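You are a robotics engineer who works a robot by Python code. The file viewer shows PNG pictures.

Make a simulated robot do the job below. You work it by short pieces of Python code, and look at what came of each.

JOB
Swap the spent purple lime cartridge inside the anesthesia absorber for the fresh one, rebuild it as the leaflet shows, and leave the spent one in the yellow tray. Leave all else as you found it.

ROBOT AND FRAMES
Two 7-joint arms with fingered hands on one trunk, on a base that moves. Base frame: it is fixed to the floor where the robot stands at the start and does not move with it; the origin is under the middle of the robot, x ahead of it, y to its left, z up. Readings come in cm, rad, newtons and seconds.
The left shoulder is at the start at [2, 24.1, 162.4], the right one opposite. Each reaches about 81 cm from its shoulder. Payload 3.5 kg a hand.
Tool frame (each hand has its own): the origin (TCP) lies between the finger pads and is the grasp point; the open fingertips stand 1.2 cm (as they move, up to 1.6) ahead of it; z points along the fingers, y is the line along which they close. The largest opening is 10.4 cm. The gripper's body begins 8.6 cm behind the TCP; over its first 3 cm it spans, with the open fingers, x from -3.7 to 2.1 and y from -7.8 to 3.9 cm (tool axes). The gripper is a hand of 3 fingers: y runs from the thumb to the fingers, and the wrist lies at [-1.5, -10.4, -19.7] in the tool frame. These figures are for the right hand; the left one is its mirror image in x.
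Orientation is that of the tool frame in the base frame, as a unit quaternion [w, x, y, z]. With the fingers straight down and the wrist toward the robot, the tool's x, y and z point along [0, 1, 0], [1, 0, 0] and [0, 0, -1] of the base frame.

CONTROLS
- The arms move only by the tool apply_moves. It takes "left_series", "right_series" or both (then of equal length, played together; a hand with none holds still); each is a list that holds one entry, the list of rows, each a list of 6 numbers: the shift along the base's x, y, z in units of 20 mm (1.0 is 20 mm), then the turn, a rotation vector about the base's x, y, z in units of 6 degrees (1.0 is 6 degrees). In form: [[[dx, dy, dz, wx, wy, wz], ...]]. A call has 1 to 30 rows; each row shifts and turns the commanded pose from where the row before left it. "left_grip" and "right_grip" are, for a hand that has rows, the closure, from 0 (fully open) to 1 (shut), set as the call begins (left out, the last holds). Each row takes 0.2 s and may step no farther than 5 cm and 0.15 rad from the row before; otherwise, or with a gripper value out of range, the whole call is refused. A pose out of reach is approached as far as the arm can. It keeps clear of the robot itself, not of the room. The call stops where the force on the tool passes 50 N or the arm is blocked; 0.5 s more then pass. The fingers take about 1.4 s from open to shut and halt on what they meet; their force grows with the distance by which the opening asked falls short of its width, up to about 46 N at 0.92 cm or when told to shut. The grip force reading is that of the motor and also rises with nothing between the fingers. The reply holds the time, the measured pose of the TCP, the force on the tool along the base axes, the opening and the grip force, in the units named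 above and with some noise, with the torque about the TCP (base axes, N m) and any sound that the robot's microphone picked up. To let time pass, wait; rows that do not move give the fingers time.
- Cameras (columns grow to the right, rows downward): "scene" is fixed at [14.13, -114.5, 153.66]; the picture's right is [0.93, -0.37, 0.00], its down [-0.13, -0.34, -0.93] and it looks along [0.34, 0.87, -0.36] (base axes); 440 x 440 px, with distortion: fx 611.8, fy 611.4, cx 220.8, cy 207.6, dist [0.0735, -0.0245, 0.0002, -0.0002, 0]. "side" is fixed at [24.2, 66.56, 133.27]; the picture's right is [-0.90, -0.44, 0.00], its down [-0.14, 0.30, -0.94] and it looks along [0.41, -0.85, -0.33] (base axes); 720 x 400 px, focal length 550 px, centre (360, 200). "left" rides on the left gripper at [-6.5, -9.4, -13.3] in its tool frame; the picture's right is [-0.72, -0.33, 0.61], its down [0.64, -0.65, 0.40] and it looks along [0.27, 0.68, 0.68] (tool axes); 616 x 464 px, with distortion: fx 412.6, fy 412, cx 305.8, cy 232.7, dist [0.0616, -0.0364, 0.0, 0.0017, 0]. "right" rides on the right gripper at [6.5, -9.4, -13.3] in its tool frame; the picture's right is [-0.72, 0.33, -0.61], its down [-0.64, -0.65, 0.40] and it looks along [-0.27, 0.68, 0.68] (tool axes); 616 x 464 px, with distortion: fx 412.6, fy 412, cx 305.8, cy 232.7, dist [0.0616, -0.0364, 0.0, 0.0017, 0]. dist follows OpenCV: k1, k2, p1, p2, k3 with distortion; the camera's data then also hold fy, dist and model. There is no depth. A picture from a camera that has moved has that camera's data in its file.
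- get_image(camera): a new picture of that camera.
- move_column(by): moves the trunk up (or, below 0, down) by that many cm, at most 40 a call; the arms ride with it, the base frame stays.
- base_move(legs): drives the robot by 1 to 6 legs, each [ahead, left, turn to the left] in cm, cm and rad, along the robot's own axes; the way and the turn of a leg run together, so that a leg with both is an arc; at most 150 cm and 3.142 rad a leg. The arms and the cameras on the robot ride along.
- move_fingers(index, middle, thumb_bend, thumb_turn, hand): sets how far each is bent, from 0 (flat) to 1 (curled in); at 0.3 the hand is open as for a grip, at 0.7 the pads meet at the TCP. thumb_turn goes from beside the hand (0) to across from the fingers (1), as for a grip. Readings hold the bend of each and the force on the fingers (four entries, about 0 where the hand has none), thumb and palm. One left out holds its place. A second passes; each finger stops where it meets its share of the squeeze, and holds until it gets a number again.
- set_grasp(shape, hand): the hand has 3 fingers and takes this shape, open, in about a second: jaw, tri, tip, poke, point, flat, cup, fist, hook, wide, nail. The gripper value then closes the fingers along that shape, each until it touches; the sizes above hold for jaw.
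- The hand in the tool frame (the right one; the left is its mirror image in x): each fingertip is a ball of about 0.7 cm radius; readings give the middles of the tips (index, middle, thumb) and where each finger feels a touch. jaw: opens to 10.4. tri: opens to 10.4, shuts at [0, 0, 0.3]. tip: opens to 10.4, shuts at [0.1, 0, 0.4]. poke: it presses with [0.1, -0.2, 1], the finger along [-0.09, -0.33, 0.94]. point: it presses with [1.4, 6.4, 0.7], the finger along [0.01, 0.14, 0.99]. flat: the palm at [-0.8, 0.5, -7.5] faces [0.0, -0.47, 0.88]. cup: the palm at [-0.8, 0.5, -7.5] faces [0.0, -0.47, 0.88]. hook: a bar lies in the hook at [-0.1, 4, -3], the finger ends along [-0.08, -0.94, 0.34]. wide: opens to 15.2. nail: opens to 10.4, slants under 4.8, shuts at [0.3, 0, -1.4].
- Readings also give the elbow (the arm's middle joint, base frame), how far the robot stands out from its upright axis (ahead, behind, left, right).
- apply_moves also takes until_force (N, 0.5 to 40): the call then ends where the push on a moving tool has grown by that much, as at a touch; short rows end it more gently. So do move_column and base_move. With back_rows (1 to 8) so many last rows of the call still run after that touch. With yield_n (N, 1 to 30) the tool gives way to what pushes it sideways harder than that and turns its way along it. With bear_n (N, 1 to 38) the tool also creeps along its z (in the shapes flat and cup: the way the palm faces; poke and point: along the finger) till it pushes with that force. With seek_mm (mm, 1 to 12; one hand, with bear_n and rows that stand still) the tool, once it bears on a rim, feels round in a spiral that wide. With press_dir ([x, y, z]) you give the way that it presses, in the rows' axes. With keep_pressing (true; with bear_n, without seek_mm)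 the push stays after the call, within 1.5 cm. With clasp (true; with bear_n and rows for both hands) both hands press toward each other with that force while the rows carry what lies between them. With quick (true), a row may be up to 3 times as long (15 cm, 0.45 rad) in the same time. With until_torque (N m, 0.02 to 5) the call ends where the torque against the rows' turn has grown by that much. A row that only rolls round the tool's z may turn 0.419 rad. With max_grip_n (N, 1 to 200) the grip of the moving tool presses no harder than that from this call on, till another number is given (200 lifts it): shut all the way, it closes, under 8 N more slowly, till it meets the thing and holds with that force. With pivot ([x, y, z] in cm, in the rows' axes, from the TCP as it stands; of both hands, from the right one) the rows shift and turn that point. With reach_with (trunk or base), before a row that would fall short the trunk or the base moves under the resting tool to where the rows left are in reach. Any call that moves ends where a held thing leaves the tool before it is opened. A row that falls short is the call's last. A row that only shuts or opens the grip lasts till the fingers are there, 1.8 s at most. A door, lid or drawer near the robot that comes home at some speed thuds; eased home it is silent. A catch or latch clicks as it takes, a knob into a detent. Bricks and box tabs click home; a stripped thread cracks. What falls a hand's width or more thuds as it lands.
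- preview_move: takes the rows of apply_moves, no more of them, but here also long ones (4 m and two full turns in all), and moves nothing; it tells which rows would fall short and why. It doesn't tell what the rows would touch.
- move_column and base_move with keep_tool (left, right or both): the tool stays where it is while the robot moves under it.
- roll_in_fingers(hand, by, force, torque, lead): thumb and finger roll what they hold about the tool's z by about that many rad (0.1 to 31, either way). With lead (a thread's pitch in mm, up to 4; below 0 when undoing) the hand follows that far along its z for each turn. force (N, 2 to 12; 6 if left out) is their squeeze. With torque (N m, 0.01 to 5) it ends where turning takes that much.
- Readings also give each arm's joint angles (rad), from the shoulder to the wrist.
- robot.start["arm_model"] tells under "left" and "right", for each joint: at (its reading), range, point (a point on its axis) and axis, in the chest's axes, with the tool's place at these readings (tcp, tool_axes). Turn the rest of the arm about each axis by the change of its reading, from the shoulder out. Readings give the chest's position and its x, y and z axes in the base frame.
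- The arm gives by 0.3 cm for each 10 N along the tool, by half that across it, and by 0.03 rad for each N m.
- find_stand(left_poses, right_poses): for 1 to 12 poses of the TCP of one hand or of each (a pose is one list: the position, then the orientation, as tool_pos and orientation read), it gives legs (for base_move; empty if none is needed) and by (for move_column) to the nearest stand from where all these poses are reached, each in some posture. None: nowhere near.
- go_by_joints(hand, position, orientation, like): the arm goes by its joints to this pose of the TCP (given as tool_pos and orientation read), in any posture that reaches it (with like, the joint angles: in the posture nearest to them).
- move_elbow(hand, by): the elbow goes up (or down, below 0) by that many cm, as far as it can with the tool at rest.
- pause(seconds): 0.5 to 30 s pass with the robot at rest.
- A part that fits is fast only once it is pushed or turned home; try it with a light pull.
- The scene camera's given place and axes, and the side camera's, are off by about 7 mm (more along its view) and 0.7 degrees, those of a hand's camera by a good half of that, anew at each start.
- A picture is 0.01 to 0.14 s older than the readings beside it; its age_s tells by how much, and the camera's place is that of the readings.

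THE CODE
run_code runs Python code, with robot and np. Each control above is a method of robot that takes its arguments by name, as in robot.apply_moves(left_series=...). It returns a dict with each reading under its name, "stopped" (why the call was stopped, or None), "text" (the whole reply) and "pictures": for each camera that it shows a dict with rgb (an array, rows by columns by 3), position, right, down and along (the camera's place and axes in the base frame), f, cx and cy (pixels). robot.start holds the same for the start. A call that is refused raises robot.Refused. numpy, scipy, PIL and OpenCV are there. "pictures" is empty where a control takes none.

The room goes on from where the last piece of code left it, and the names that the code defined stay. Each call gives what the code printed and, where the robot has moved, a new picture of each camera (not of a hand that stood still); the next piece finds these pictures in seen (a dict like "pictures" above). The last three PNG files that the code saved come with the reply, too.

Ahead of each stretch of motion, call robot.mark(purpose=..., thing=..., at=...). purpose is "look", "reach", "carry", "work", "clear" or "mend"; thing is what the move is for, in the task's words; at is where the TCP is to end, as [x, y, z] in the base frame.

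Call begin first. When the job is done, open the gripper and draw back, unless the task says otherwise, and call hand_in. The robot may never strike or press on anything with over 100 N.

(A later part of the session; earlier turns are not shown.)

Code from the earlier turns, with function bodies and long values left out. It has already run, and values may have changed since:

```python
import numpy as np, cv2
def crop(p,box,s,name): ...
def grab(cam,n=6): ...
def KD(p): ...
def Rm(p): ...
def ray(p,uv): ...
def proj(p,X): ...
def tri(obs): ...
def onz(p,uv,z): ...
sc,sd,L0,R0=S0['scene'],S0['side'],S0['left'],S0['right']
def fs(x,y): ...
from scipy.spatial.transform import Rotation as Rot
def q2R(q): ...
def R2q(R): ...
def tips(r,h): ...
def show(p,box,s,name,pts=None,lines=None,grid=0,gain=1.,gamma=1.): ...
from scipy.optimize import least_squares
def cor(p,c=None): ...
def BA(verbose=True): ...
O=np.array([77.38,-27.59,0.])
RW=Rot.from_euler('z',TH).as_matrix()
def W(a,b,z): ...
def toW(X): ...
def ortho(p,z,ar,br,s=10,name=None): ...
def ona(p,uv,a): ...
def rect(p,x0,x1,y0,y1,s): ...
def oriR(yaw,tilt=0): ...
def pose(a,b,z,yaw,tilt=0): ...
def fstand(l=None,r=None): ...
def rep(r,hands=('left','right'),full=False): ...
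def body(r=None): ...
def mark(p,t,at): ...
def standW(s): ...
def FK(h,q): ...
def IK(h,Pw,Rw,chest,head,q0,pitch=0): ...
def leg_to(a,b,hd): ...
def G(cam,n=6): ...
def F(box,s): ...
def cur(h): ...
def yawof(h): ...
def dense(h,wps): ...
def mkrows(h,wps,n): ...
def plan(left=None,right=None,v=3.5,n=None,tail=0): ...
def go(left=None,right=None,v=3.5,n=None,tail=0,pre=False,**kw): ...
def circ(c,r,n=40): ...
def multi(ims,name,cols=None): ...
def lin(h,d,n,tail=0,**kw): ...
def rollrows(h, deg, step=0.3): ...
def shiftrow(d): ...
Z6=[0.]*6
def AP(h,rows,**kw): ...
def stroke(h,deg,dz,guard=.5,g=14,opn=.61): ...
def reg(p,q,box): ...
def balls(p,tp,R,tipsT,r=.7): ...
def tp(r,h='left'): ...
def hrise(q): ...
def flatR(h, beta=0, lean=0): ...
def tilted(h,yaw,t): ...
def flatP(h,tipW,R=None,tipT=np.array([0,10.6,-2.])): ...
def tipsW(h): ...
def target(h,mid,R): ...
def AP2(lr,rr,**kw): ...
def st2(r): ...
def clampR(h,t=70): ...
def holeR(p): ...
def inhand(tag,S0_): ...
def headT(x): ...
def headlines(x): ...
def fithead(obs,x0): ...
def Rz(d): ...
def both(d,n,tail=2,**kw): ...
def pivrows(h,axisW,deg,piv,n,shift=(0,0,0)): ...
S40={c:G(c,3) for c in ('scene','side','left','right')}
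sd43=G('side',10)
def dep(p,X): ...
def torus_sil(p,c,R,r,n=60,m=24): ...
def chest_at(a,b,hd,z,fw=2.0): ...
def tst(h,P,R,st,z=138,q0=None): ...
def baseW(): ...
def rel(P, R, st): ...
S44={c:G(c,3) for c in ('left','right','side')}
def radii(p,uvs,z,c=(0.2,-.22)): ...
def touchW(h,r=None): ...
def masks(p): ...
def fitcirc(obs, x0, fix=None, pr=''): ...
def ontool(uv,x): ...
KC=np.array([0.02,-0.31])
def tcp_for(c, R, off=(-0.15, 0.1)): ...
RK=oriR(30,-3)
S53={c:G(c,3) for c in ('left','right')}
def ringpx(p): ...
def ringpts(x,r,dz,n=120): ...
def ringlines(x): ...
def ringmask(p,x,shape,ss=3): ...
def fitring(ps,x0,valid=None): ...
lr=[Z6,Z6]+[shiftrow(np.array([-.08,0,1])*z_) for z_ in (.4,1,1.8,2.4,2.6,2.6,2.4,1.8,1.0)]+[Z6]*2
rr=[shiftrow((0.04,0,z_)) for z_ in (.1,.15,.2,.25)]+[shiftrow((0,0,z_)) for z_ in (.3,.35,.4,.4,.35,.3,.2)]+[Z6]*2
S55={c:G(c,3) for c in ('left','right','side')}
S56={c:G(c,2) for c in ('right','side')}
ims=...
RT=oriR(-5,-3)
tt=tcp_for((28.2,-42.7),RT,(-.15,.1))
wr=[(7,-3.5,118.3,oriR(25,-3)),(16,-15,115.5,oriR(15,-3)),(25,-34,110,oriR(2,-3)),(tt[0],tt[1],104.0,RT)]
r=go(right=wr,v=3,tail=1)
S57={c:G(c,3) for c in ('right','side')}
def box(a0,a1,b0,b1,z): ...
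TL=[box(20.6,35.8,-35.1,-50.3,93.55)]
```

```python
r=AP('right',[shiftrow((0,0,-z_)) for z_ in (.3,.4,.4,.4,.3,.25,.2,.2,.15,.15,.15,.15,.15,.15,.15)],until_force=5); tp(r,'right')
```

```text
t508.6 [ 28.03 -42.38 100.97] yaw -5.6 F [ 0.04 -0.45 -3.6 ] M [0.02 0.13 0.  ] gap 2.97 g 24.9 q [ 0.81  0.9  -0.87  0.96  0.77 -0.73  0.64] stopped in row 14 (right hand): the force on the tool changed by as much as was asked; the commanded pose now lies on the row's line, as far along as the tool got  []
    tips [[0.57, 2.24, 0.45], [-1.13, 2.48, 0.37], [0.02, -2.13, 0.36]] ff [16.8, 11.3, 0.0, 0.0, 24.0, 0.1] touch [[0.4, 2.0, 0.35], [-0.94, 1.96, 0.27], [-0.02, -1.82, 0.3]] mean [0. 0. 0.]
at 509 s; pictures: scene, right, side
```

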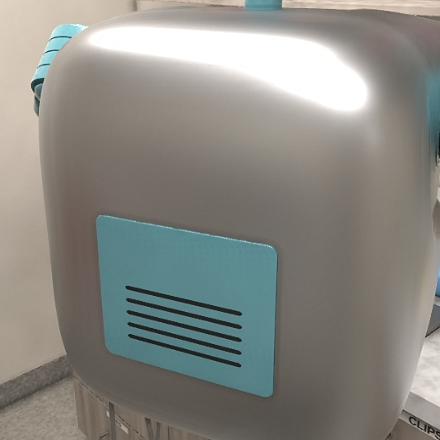

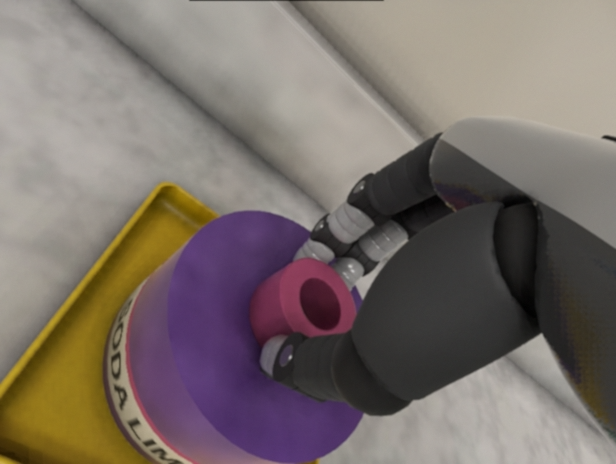

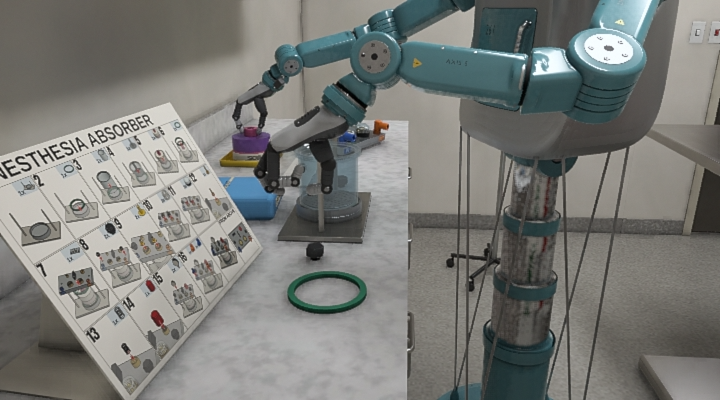

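```python
mark('clear','spent purple lime cartridge',W(2,-25,116))
r=AP('right',[Z6,Z6,shiftrow((0,0,.5)),shiftrow((0,0,1.2)),shiftrow((-.1,0,1.8))]+plan(right=[(20,-38,106,oriR(0,-5)),(2,-24,112.6,oriR(20,-8))],v=3.5)['right_series'][0],grip=.45); 
S58={c:G(c,3) for c in ('right','side')}
scF=cor(S40['scene']); LF=cor(S55['left'])
def cartlines(c,z0=92.05): return [circ((c[0],c[1],z0+dz),r_,60) for dz,r_ in ((0,5.37),(7.25,5.37),(7.25,2),(9.65,2),(9.65,1.1))]
multi([show(scF,(120,155,180,215),12,None,lines=cartlines((3.8,75))),show(LF,(40,380,170,464),6,None,lines=cartlines((3.8,75)),gamma=.7)],'a.png',2)
show(cor(S58['side']),(200,110,400,230),6,'b.png')
```

```text
t513.5 [  1.88 -24.16 116.42] yaw 20.5 F [ 0.36  0.93 -0.7 ] M [-0.02  0.02 -0.03] gap 5.72 g 0.0 q [ 0.64  1.29 -0.83  2.49  0.55 -1.31  1.21]   []
at 514 s; pictures: scene, right, side, a.png, b.png
```

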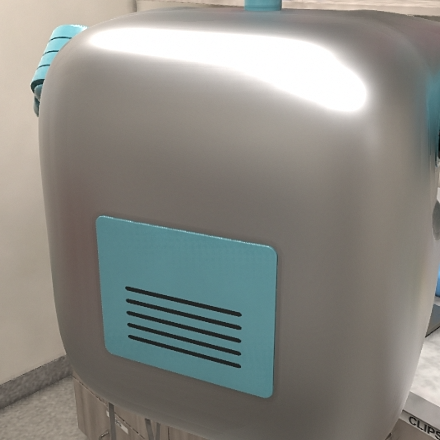

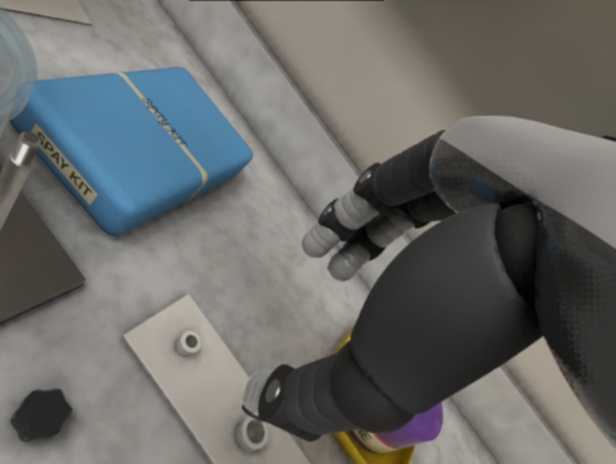

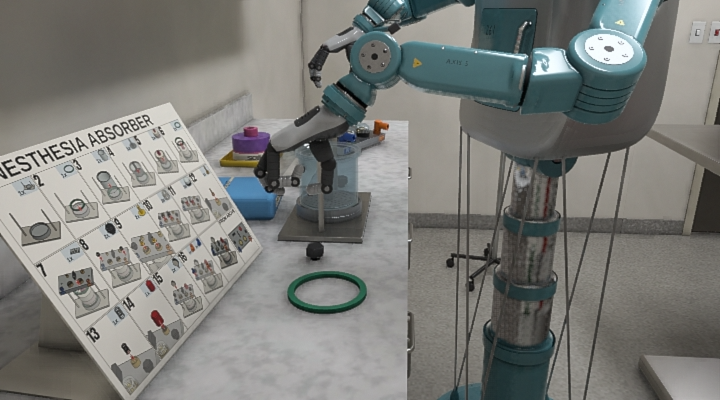

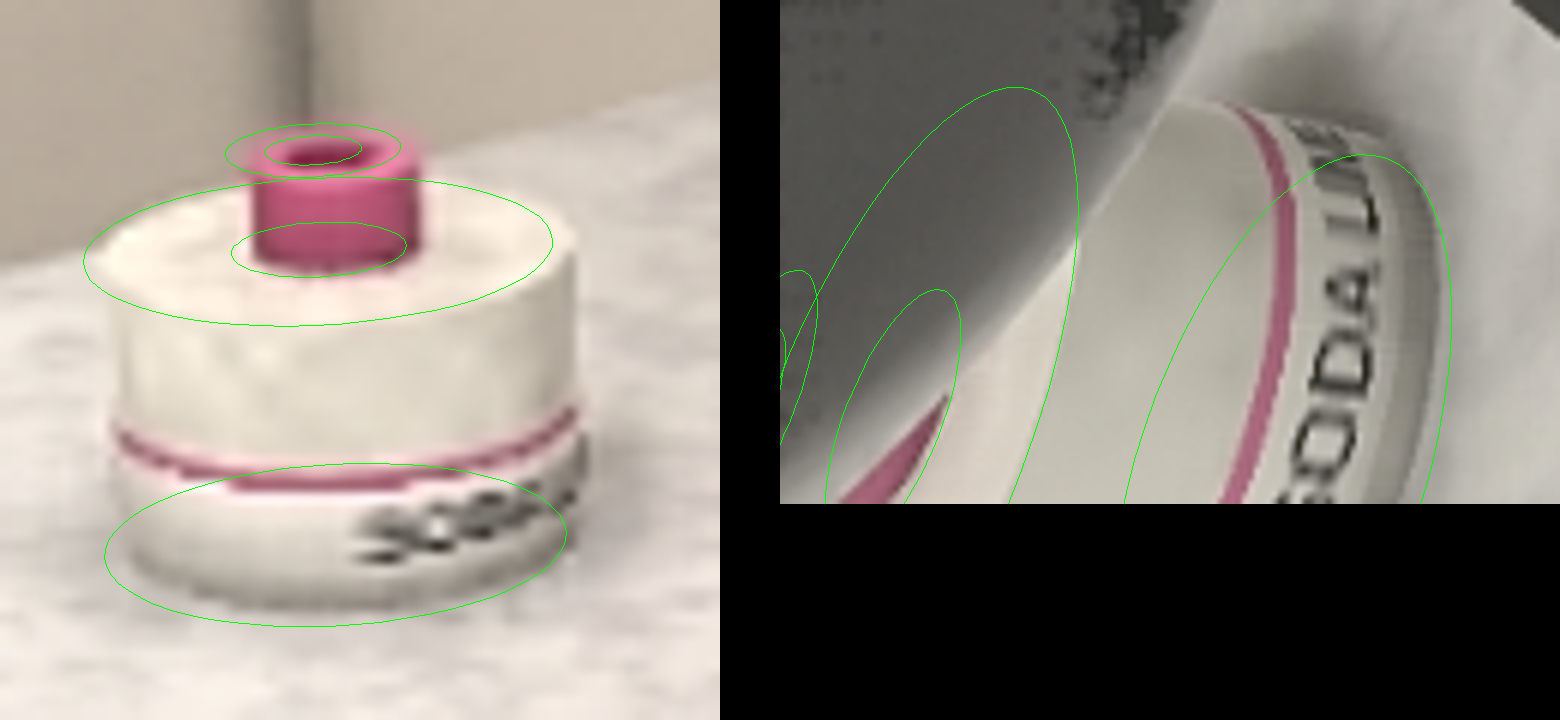

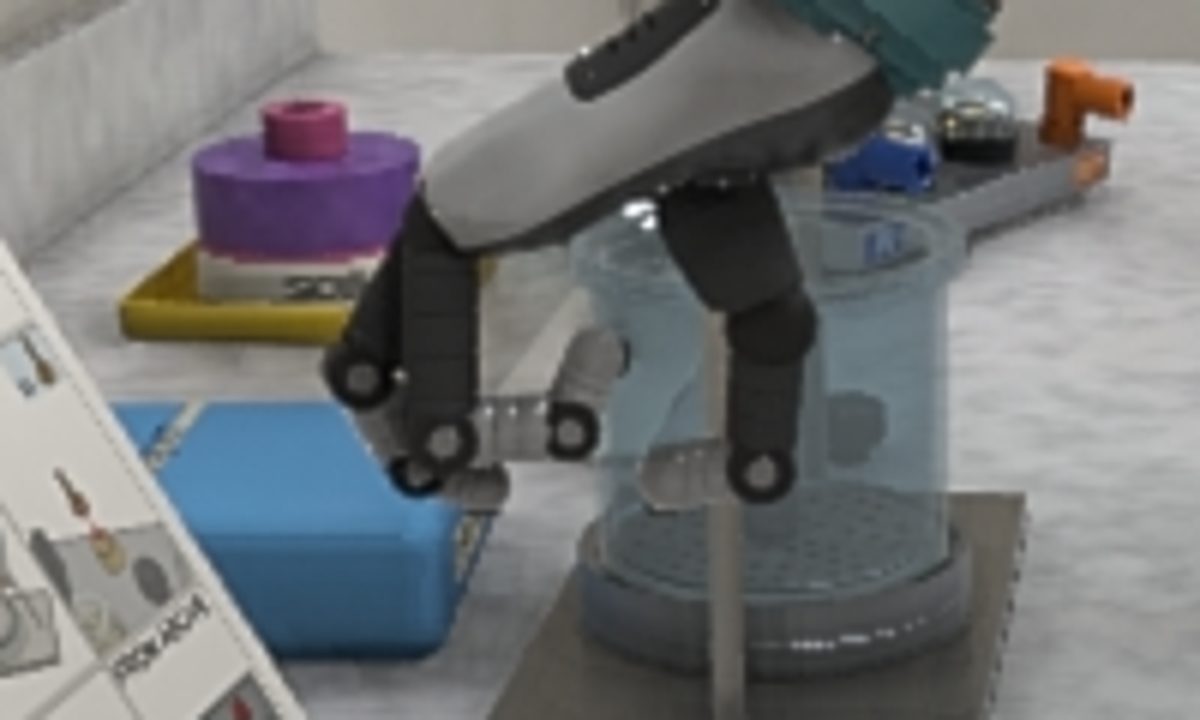

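```python
mark('reach','fresh lime cartridge',W(4.2,74.8,100.9))
leg=leg_to(-45.3,33,15.5); print(leg)
r=robot.base_move(legs=[leg]); rep(r); body()
r=robot.set_grasp(shape='jaw',hand='left'); rep(r,['left'])
S59={c:G(c,3) for c in ('left','right','scene')}
show(cor(S59['left']),(216,164,616,464),3,'a.png',lines=cartlines((4.2,74.8)),gamma=.8,grid=20)
show(cor(S59['scene']),(100,100,200,215),8,'b.png',lines=cartlines((4.2,74.8)))
```

```text
[14.218803595269874, 44.22917036071745, -0.12082810063986615]
t 516.4 stopped: None
  left W [  4.55  74.23 107.8 ] yaw 7.7 z [ 0.06  0.01 -1.  ] F [-0.06  0.13  0.4 ] M [ 0.03 -0.02  0.  ] gap 2.83 grip 0.0 ff [0.1, 0.0, 0.1, 0.0, 0.0, 0.0] q [0.846, 0.675, -0.826, 1.44, 0.702, -1.038, 0.449] elb [-34.81  78.86 125.23]
  right W [ -0.61  15.98 116.24] yaw 13.1 z [ 0.14  0.04 -0.99] F [-0.26  0.42 -0.3 ] M [ 0.01  0.01 -0.01] gap 5.72 grip 0.0 ff [0.0, 0.1, 0.1, 0.1, 0.0, 0.0] q [0.634, 1.297, -0.831, 2.491, 0.545, -1.306, 1.21] elb [-21.52 -14.85 133.57]
chest [-44.66  33.19 140.73] [[0.8053, 0.5925, -0.022], [-0.5926, 0.8055, 0.0012], [0.0184, 0.0121, 0.9998]] out [65.0, 24.0, 48.8, 59.5] travel [-50.2, 25.3] base [-45.33  32.96   0.  ] 14.725015334862157
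t 517.3 stopped: None
  left W [  4.61  74.29 107.71] yaw 7.9 z [ 0.06  0.01 -1.  ] F [ 0.24 -0.2  -0.5 ] M [-0.02 -0.    0.02] gap 9.09 grip 0.0 ff [0.0, 0.0, 0.0, 0.0, 0.0, 0.0] q [0.846, 0.675, -0.826, 1.44, 0.702, -1.038, 0.449] elb [-34.59  79.01 125.22]
at 519 s; pictures: scene, right, left, side, a.png, b.png
```

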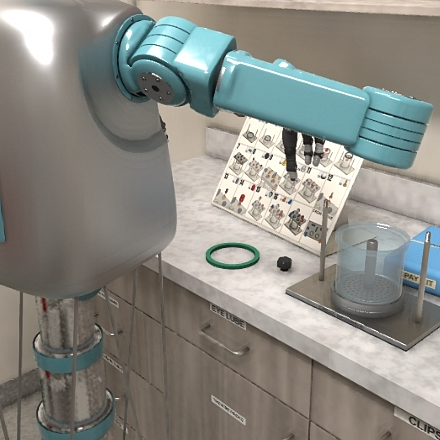

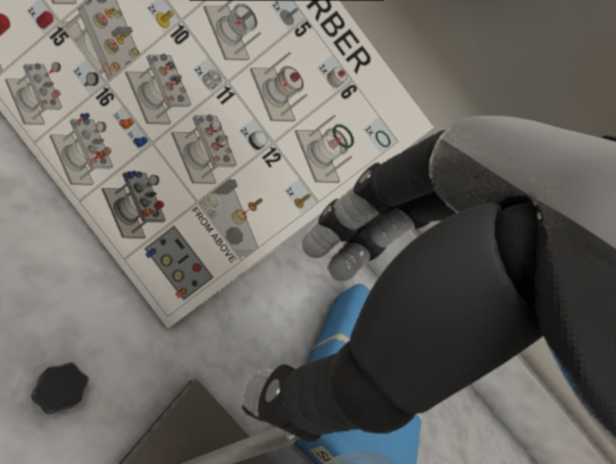

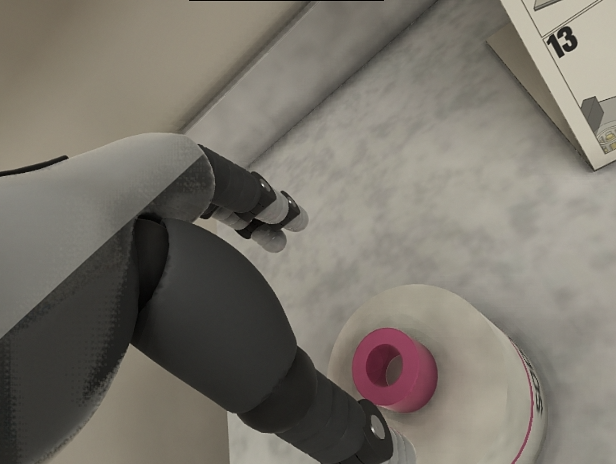

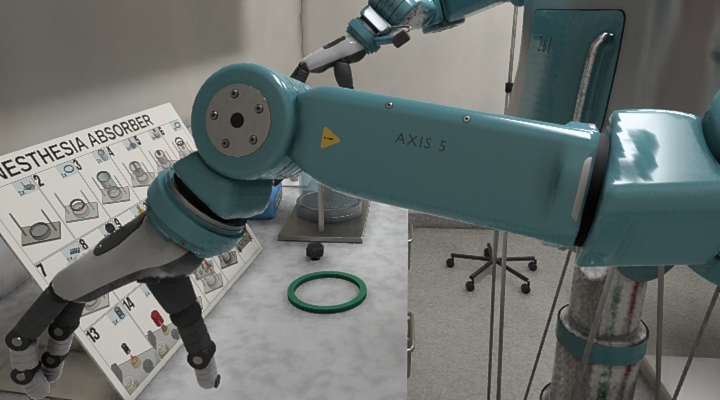

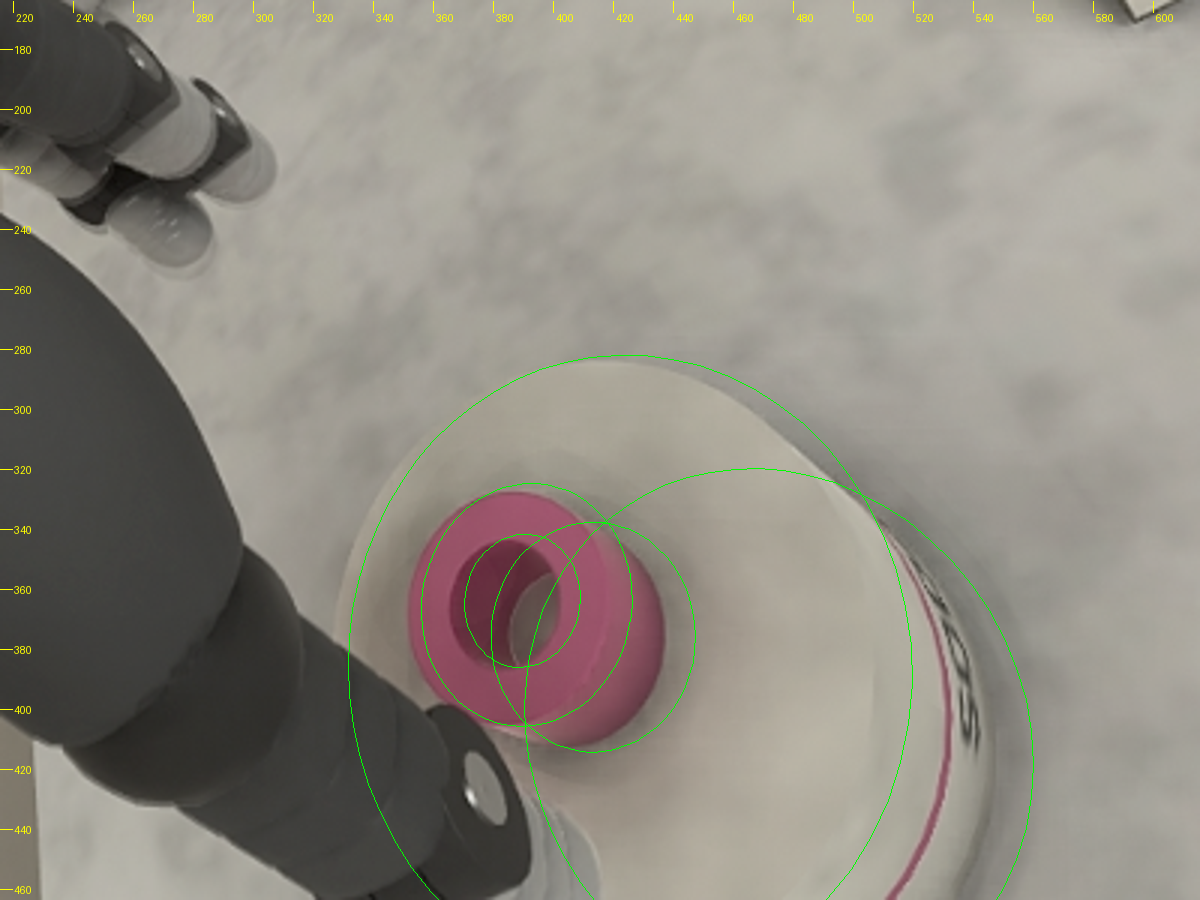

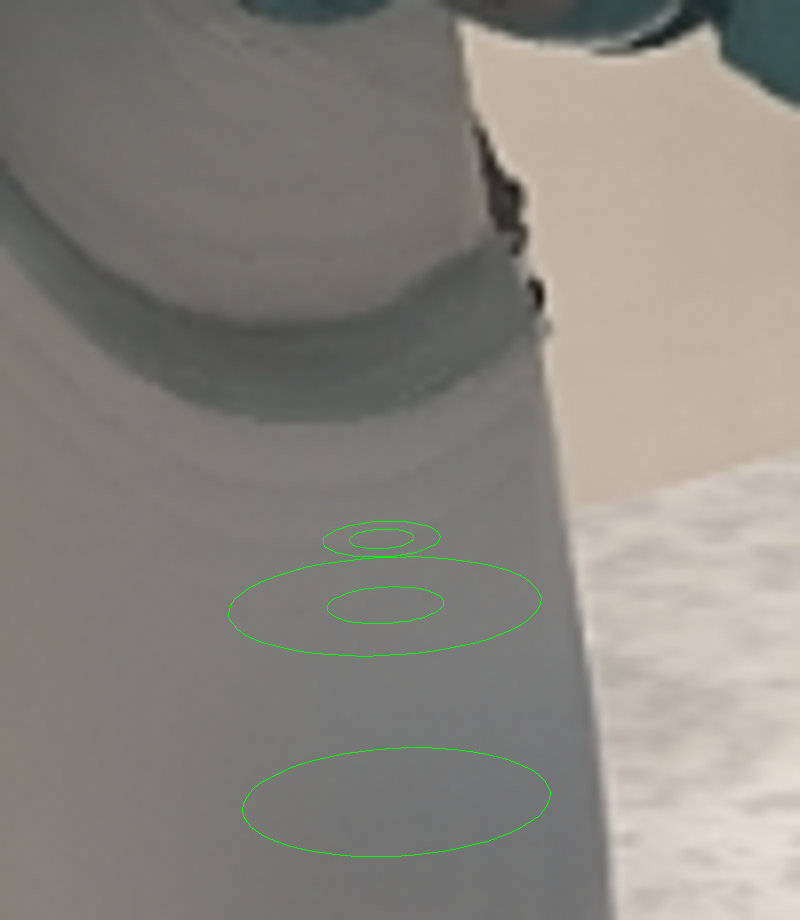

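```python
P59=cor(G('left',3))
show(P59,(335,310,455,425),9,'a.png',gamma=.8,grid=10)
def pinkedge(p,c_uv,rad=(15,80),angs=None):
    im=cv2.GaussianBlur(p['rgb'].astype(np.float32),(0,0),.7); s=(im[...,0]-im[...,1])/(im[...,0]+im[...,1]+10)
    out=[]
    for t in np.radians(angs):
        rr=np.arange(rad[0],rad[1],.25); u=c_uv[0]+rr*np.cos(t); v=c_uv[1]+rr*np.sin(t)
        val=cv2.remap(s,u[None].astype(np.float32),v[None].astype(np.float32),cv2.INTER_LINEAR)[0]
        g=-np.gradient(val); k=np.argmax(g); out.append((u[k],v[k]))
    return out
e=pinkedge(P59,(385,366),(24,60),range(130,295,10)); print(np.round(e,1))
for z in (101.3,101.5,101.7): fitcirc([(P59,uv) for uv in e],(4.2,75,z,2.0),fix=(2,),pr='top')
```

```text
[[360.7 394.9]
 [357.2 389.3]
 [354.3 383.8]
 [352.3 377.9]
 [351.3 371.9]
 [351.8 366. ]
 [352.3 360.2]
 [353.8 354.6]
 [355.8 349.1]
 [358.8 344. ]
 [362.5 339.2]
 [367.  334.8]
 [372.3 331.2]
 [378.4 328.8]
 [385.  327.8]
 [391.8 327.6]
 [398.3 329.6]]
top [  4.45  75.31 101.3    1.99] rms 0.011
top [  4.35  75.23 101.5    1.97] rms 0.011
top [  4.26  75.14 101.7    1.95] rms 0.011
at 521 s; pictures: a.png
```

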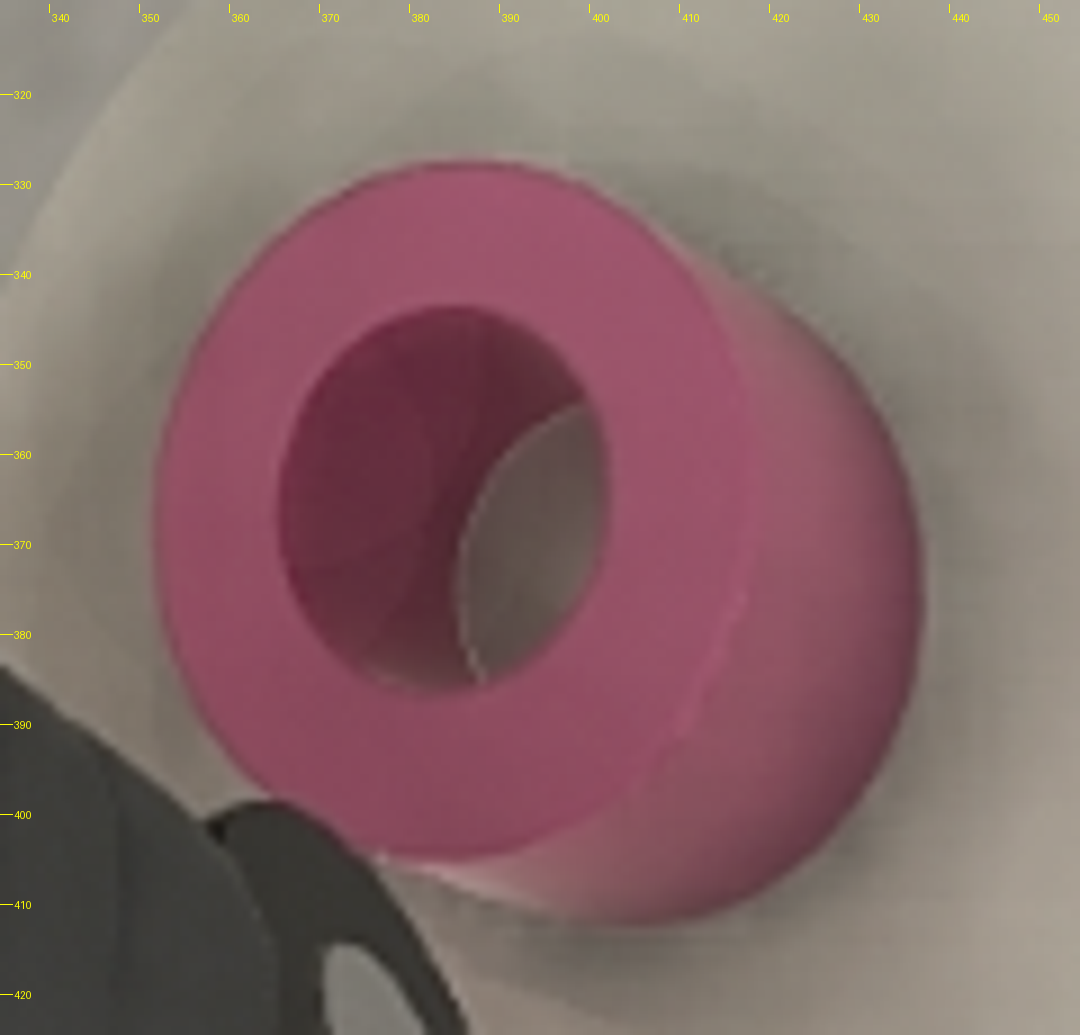

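```python
RF=oriR(8,-3); tf=tcp_for((4.3,75.18),RF,(.22,.2)); print(tf)
r=go(left=[(tf[0],tf[1],104,RF),(tf[0],tf[1],100.85,RF)],v=1.2,left_grip=.5); tp(r)
r=AP('left',[Z6]*4,grip=1.,max_grip_n=25); tp(r); print(tipsW('left'),touchW('left',r))
S60={c:G(c,2) for c in ('left',)}; PF0=cur('left')
show(cor(S60['left']),(216,164,616,464),2.6,'a.png',lines=cartlines((4.3,75.18),91.97),gamma=.8)
```

```text
[ 4.13 74.93]
t 525.3 stopped: None
  left W [  4.2   74.86 100.84] yaw 7.9 z [ 0.06  0.01 -1.  ] F [ 0.13  0.06 -0.7 ] M [-0.06  0.01 -0.01] gap 5.25 grip 0.1 ff [0.1, 0.0, 0.0, 0.0, 0.0, 0.1] q [0.757, 0.628, -0.841, 1.299, 0.654, -0.866, 0.412] elb [-35.43  77.41 123.11]
  KEYS {"left joints allow a turn about the tool's z of": [1.047, -1.745]}
    tips [[-0.66, 3.28, 0.43], [1.12, 3.28, 0.39], [-0.01, -3.37, 0.28]] ff [0.1, 0.0, 0.0, 0.0, 0.0, 0.1] touch None mean [0. 0. 0.]
t527.8 [  4.21  74.83 100.82] yaw 7.8 F [-0.15 -1.23 -0.3 ] M [ 0.01 -0.03  0.04] gap 3.18 g 24.5 q [ 0.76  0.63 -0.84  1.3   0.65 -0.87  0.41]   []
    tips [[-0.61, 2.37, 0.41], [1.1, 2.76, 0.35], [0.01, -2.02, 0.28]] ff [13.3, 7.1, 0.1, 0.1, 20.9, 0.0] touch [[-0.35, 2.0, 0.36], [0.96, 2.25, 0.22], [-0.01, -1.61, 0.35]] mean [ 0.39 -0.56 -0.08]
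[[  6.67  74.55 100.55]
 [  6.81  76.3  100.63]
 [  2.23  74.57 100.43]] [array([  6.26,  74.76, 100.57]), array([  6.32,  76.09, 100.73]), array([  2.64,  74.6 , 100.38])]
at 528 s; pictures: scene, left, side, a.png
```

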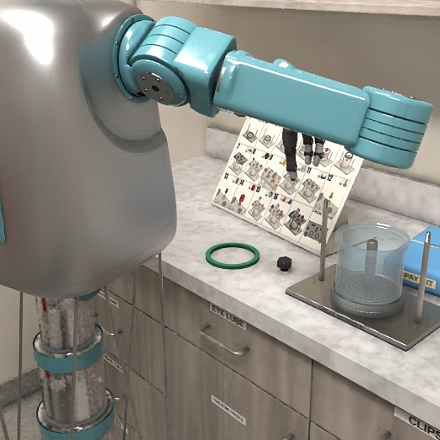

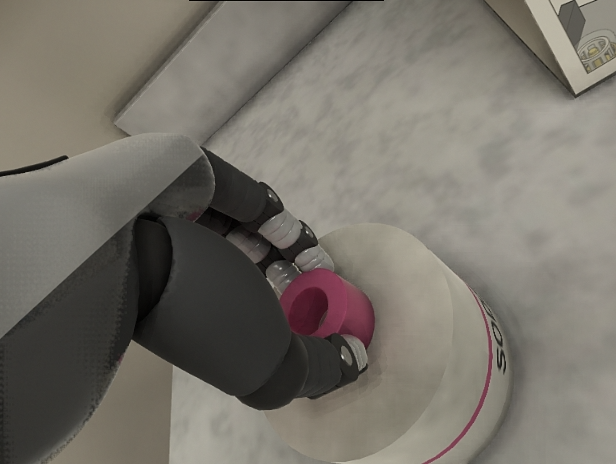

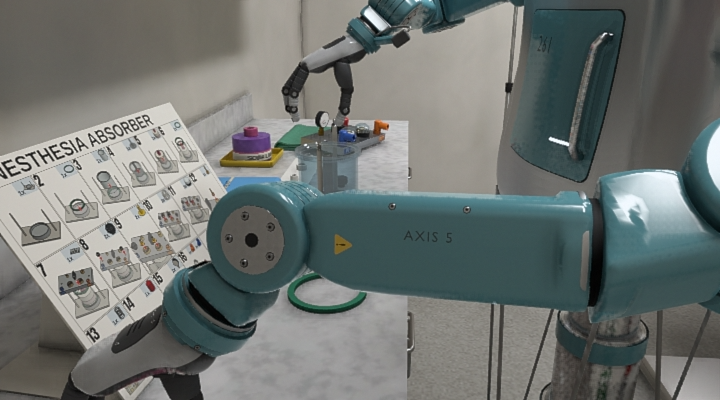

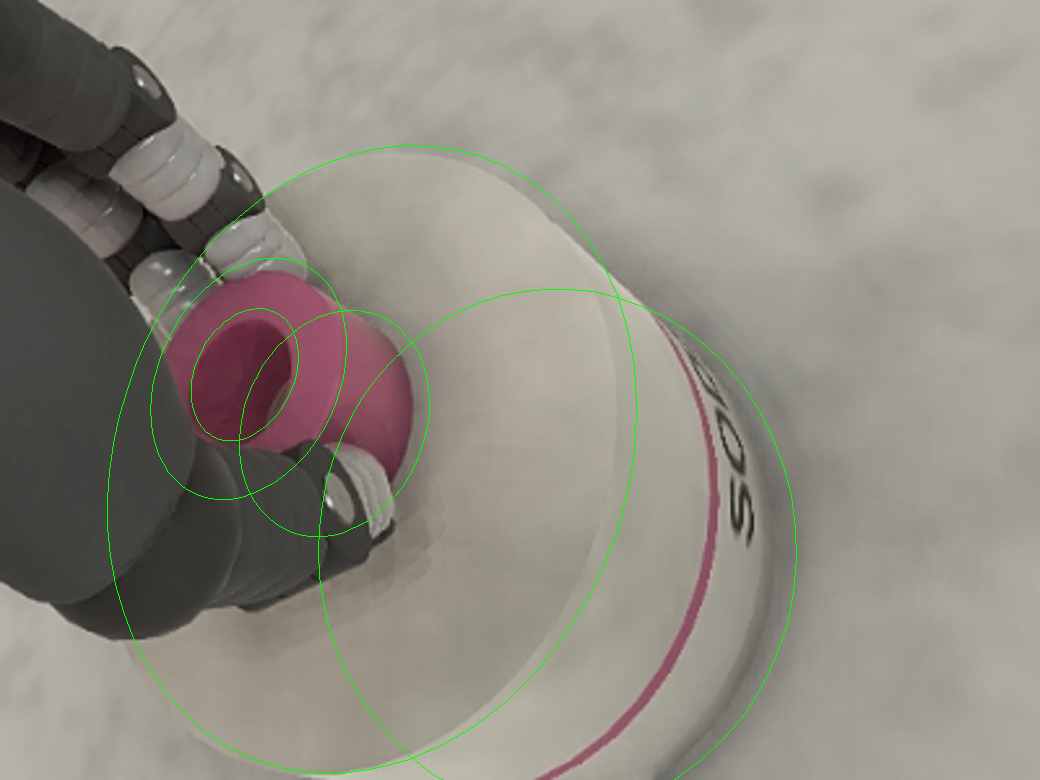

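```python
S3=(-45.5,4,4)
RI_=oriR(-22,-3); ti=tcp_for(KC,RI_,(.25,.25)); 
w=rel((ti[0],ti[1],121.5),RI_,S3); print(w[:3])
wl=[(4.1,74.5,104.5,RF),(3.2,66,114,oriR(3,-3)),(1.2,50,120,oriR(-5,-3)),w]
go(wl,v=3,pre=True)
mark('carry','fresh lime cartridge',W(ti[0],ti[1],104.3))
r=go(wl,v=3,tail=1); tp(r)
S61={c:G(c,2) for c in ('left',)}
print('slip',reg(S60['left'],S61['left'],(295,272,372,330)),reg(S60['left'],S61['left'],(470,300,505,380)))
```

```text
(np.float64(-0.22733680211329244), np.float64(37.795076806495125), np.float64(121.5))
every row is in reach
left fingertips at the last pose, as now bent (base frame): [[65.9, 7.4, 121.3], [65.9, 9.2, 121.3], [61.5, 7.2, 121.2]]
t 531.9 stopped: None
  left W [ -0.31  37.93 121.65] yaw -10.7 z [ 0.05 -0.01 -1.  ] F [ 1.04 -0.08 -6.4 ] M [-0.02  0.01 -0.02] gap 3.03 grip 25.8 ff [13.1, 7.0, 0.0, 0.1, 20.6, 0.0] q [1.11, 0.061, -1.049, 1.784, 0.557, -1.672, 0.833] elb [-22.22  63.46 127.83]
  KEYS {'left_touch': [[-0.62, 1.89, 0.43], [1.11, 2.2, 0.32], [0.06, -1.51, 0.26]], "left joints allow a turn about the tool's z of": [2.094, -1.745]}
    tips [[-0.7, 2.37, 0.36], [1.09, 2.56, 0.47], [0.01, -2.02, 0.28]] ff [13.1, 7.0, 0.0, 0.1, 20.6, 0.0] touch [[-0.62, 1.89, 0.43], [1.11, 2.2, 0.32], [0.06, -1.51, 0.26]] mean [0. 0. 0.]
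slip [1.37 1.06] [ 3.35 -2.87]
at 532 s; pictures: scene, left, side
```

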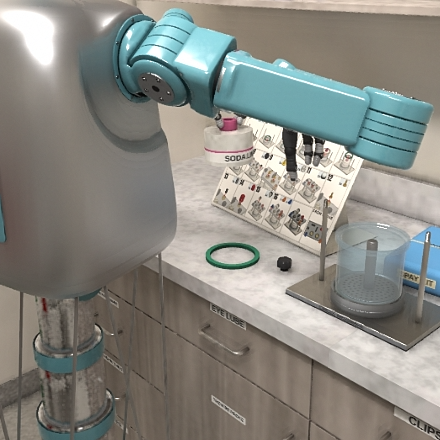

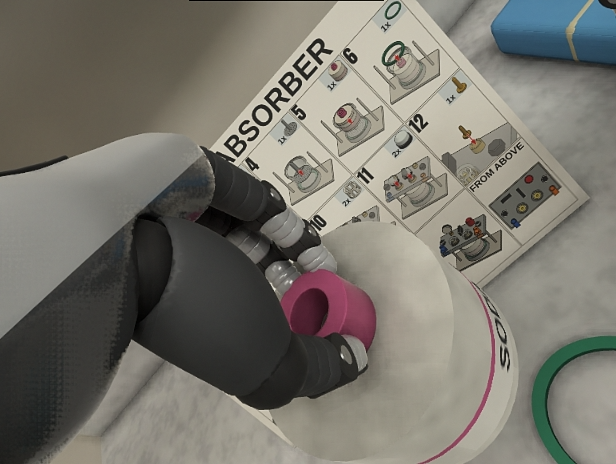

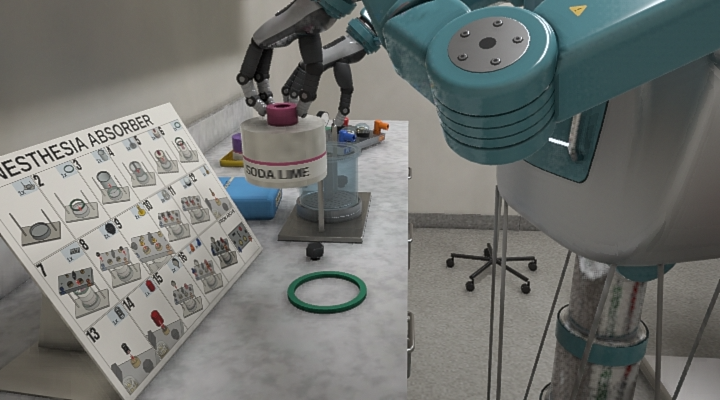

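```python
S61.update({c:G(c,3) for c in ('side','scene')})
show(S61['left'],(270,0,470,200),5,'c.png',gamma=.9)
leg=leg_to(*S3); print(leg)
r=robot.base_move(legs=[leg]); rep(r); body()
S62={c:G(c,4) for c in ('left','right','side','scene')}
print('slip',reg(S61['left'],S62['left'],(295,272,372,330)),reg(S61['left'],S62['left'],(470,300,505,380)))
show(cor(S62['side']),(280,50,380,230),6,'a.png')
show(cor(S62['scene']),(310,120,430,330),5,'b.png')
```

```text
[-4.971200452809069, -29.04371566472239, -0.194607643451167]
t 534.5 stopped: None
  left W [ -0.15   0.12 121.67] yaw -21.5 z [ 0.04 -0.02 -1.  ] F [-0.43  0.27 -7.2 ] M [-0.04  0.03 -0.01] gap 3.1 grip 25.1 ff [15.8, 7.8, 0.0, 0.1, 21.8, 0.0] q [1.108, 0.063, -1.049, 1.787, 0.557, -1.672, 0.834] elb [-17.01  29.25 127.68]
  right W [ -4.76 -21.19 116.24] yaw 2.3 z [ 0.15  0.01 -0.99] F [-0.08  0.35 -0.3 ] M [0.01 0.02 0.01] gap 5.72 grip 0.1 ff [0.1, 0.0, 0.0, 0.0, 0.1, 0.0] q [0.634, 1.297, -0.829, 2.492, 0.546, -1.306, 1.21] elb [-31.26 -48.16 133.56]
  KEYS {'left_touch': [[-0.36, 2.02, 0.31], [0.86, 2.19, 0.28], [0.04, -1.65, 0.26]]}
chest [-44.53   3.74 140.66] [[0.902, 0.4312, -0.0229], [-0.4313, 0.9022, -0.0003], [0.0205, 0.0102, 0.9997]] out [51.2, 24.0, 30.8, 59.3] travel [-50.1, 25.3] base [-45.29   3.73   0.  ] 4.354479242994257
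slip [-0.66  1.07] [-0.81 -0.88]
at 535 s; pictures: scene, right, left, side, c.png, a.png, b.png
```

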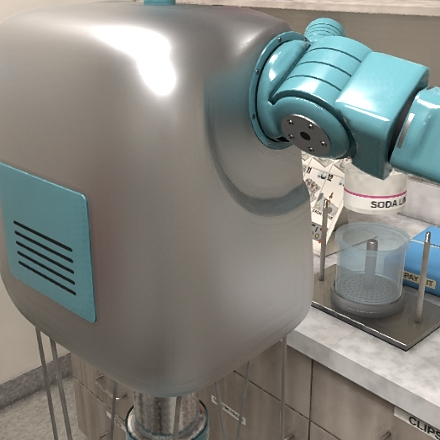

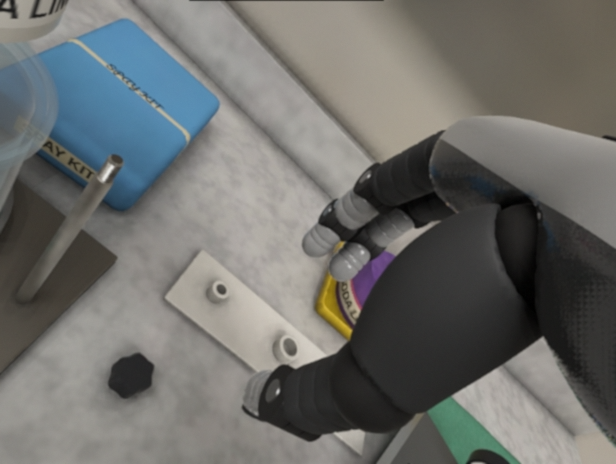

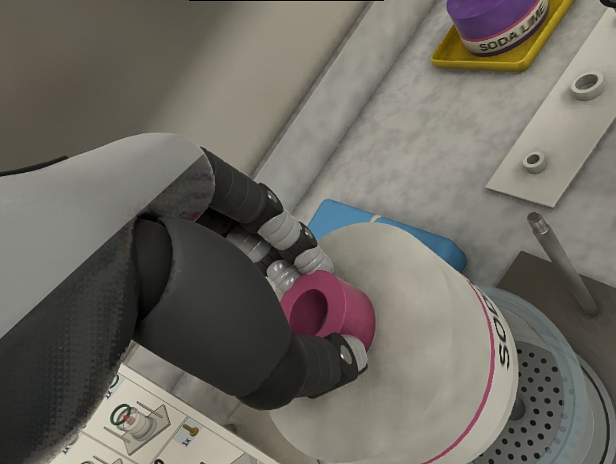

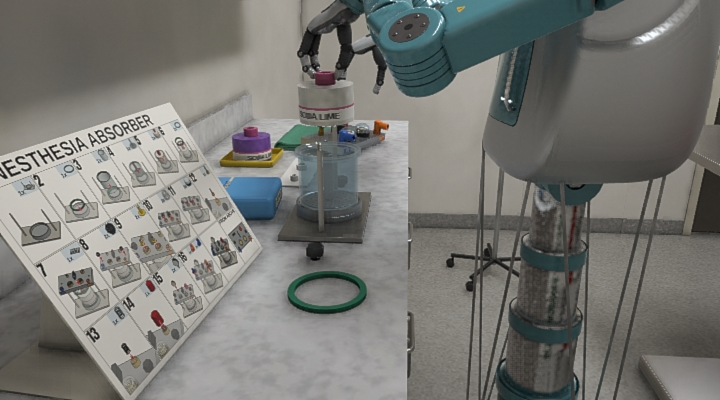

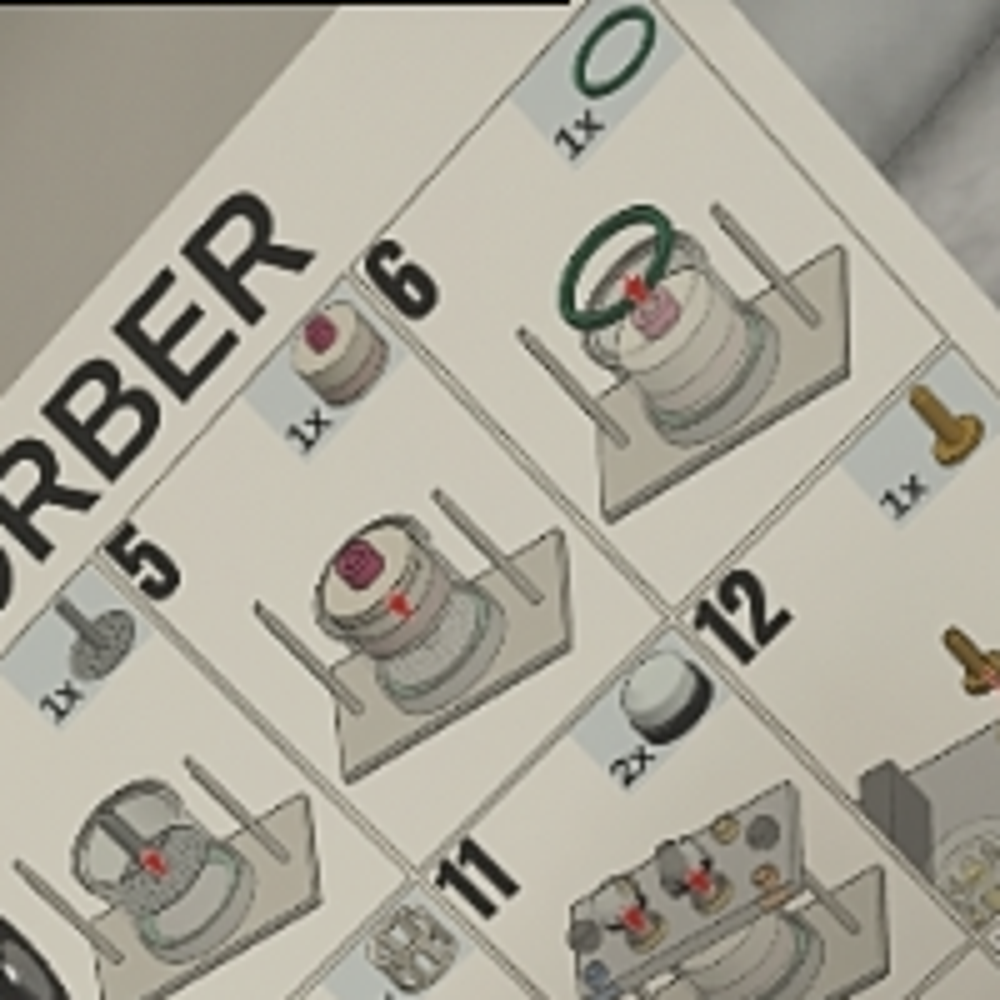

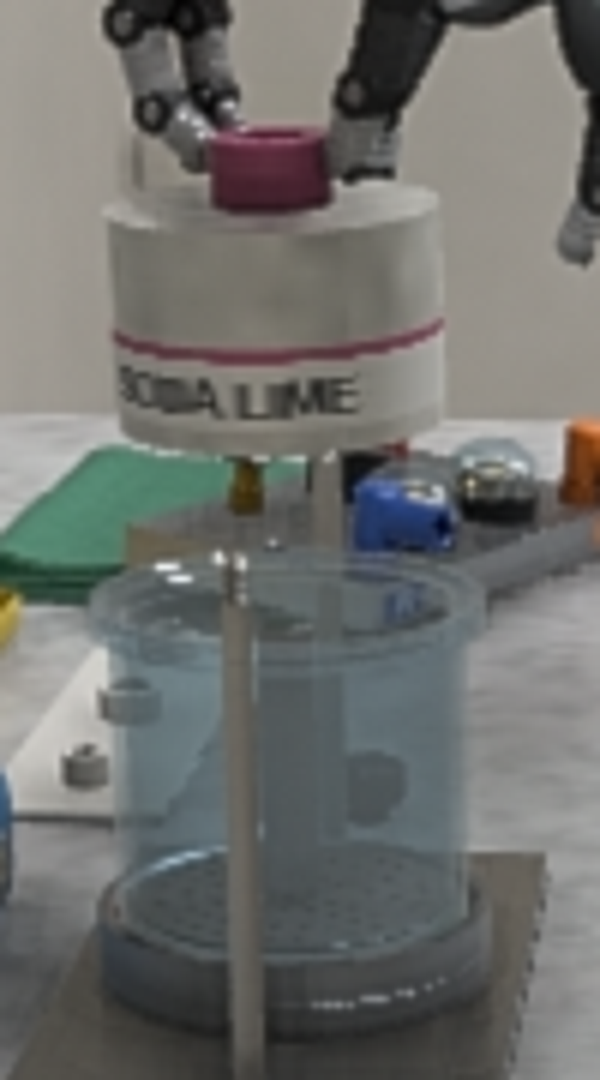

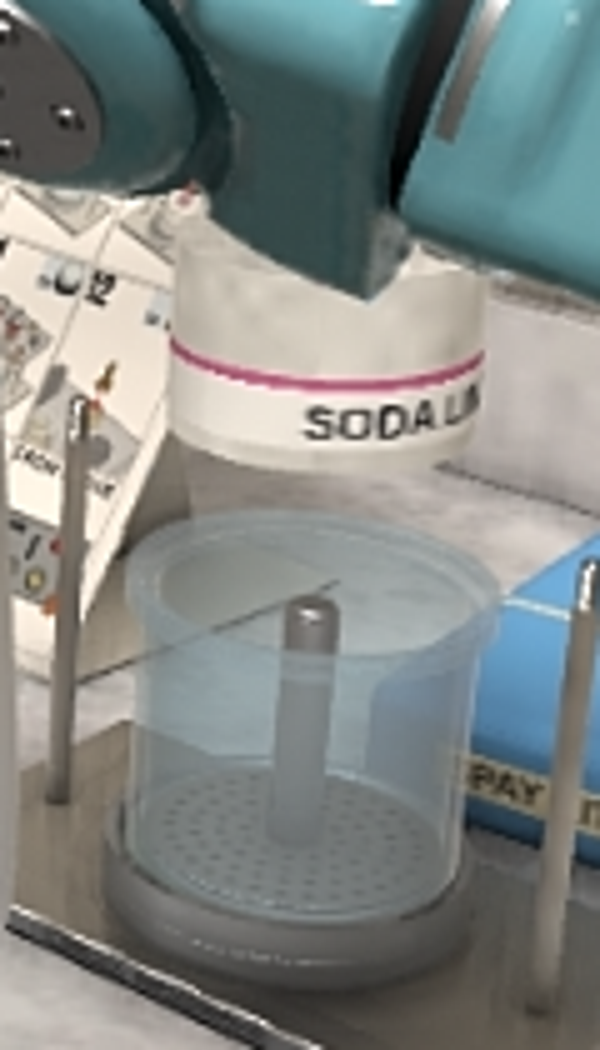

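```python
def stripe(p,xs=None,ys=None,rng=None,thr=.06):
    im=p['rgb'].astype(np.float32); s=(im[...,0]-im[...,1])/(im[...,0]+im[...,1]+10); out=[]
    if xs is not None:
        for x in xs:
            c=s[rng[0]:rng[1],x]; k=np.argmax(c)
            if c[k]<thr+np.median(c) or k<2 or k>len(c)-3: continue
            w=np.clip(c[k-2:k+3]-np.median(c),0,None); out.append((x,rng[0]+k-2+(w*np.arange(5)).sum()/w.sum()))
    else:
        for y in ys:
            c=s[y,rng[0]:rng[1]]; k=np.argmax(c)
            if c[k]<thr+np.median(c) or k<4 or k>len(c)-5: continue
            w=np.clip(c[k-4:k+5]-np.median(c),0,None); out.append((rng[0]+k-4+(w*np.arange(9)).sum()/w.sum(),y))
    return out
def cartcirc(x,r,dz,n=240):
    # x: a,b,z of the knob's top, lean about a and b (deg)
    Rr=Rot.from_rotvec(np.radians([x[3],x[4],0])).as_matrix(); t=np.linspace(0,2*np.pi,n)
    return (np.c_[r*np.cos(t),r*np.sin(t),dz+0*t]@Rr.T+np.array(x[:3]))@RW.T+O
def cdist(p,L,uv):
    q=proj(p,L); A=q[:-1]; B=q[1:]-A; out=[]
    for u in uv:
        t=np.clip(((u-A)*B).sum(1)/(B*B).sum(1),0,1); D=u-A-t[:,None]*B; k=np.argmin((D*D).sum(1))
        out.append(np.sign(B[k,0]*D[k,1]-B[k,1]*D[k,0])*np.hypot(*D[k]))
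    return np.array(out)
def fitcart(S_,x0,win,free_dims=False,dims=(5.38,-6.55)):
    ob=[]
    for c,(xs,rng) in win.items():
        p=cor(S_[c]); uv=stripe(p,xs=xs,rng=rng) if c!='left' else stripe(p,ys=xs,rng=rng); ob.append((p,np.array(uv),'s',1. if c!='left' else .35))
    p=cor(S_['left']); ob.append((p,np.array(pinkedge(p,(313,308),(24,55),range(205,290,8))),'k',.35))
    def f(y):
        x=y[:5]; d=y[5:] if free_dims else dims
        return np.concatenate([w*cdist(p,cartcirc(x,d[0],d[1]) if k=='s' else cartcirc(x,1.99,0),uv) for p,uv,k,w in ob])
    s=least_squares(f,np.r_[x0,dims] if free_dims else np.array(x0,float),loss='soft_l1',f_scale=.4,diff_step=1e-4,x_scale=[.1,.1,.1,1,1]+([.1,.1] if free_dims else []))
    x=s.x; ax=Rot.from_rotvec(np.radians([x[3],x[4],0])).apply([0,0,1])
    print('cart',np.round(x,2),'rms %.2f'%np.sqrt(np.mean(s.fun**2)),[len(o[1]) for o in ob],'bottom',np.round(x[:3]-9.6*ax,2)); return x
win={'side':(range(300,353,2),(98,114)),'scene':(range(346,405,2),(184,203)),'left':(range(300,460,6),(425,505))}
xc=fitcart(S62,(0.1,0.2,122.4,0,0),win,True)
def cl(x,d=(5.38,-6.55)): return [cartcirc(x,d[0],d[1]),cartcirc(x,1.99,0),cartcirc(x,5.38,-2.3),cartcirc(x,5.38,-9.3)]
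multi([show(cor(S62['side']),(285,60,365,135),7,None,lines=cl(xc,xc[5:])),show(cor(S62['scene']),(335,155,415,225),7,None,lines=cl(xc,xc[5:])),show(cor(S62['left']),(260,200,540,464),2,None,lines=cl(xc,xc[5:]))],'a.png',3)
ST=[circ((*KC,105.65),.8),circ((*KC,105.3),1.0),circ((*KC,106.2),5.55,90),circ((*KC,106.58),6.7,90),circ((*KC,95.4),1.0)]
multi([show(cor(S62['side']),(285,130,365,215),7,None,lines=ST),show(cor(S62['scene']),(330,215,415,300),7,None,lines=ST),show(cor(S62['left']),(436,280,616,464),3.2,None,lines=ST)],'b.png',3)
```

```text
cart [  0.45   0.47 121.69  -1.46   1.14   5.48  -5.93] rms 0.18 [27, 30, 27, 11] bottom [  0.26   0.23 112.1 ]
at 535 s; pictures: a.png, b.png
```

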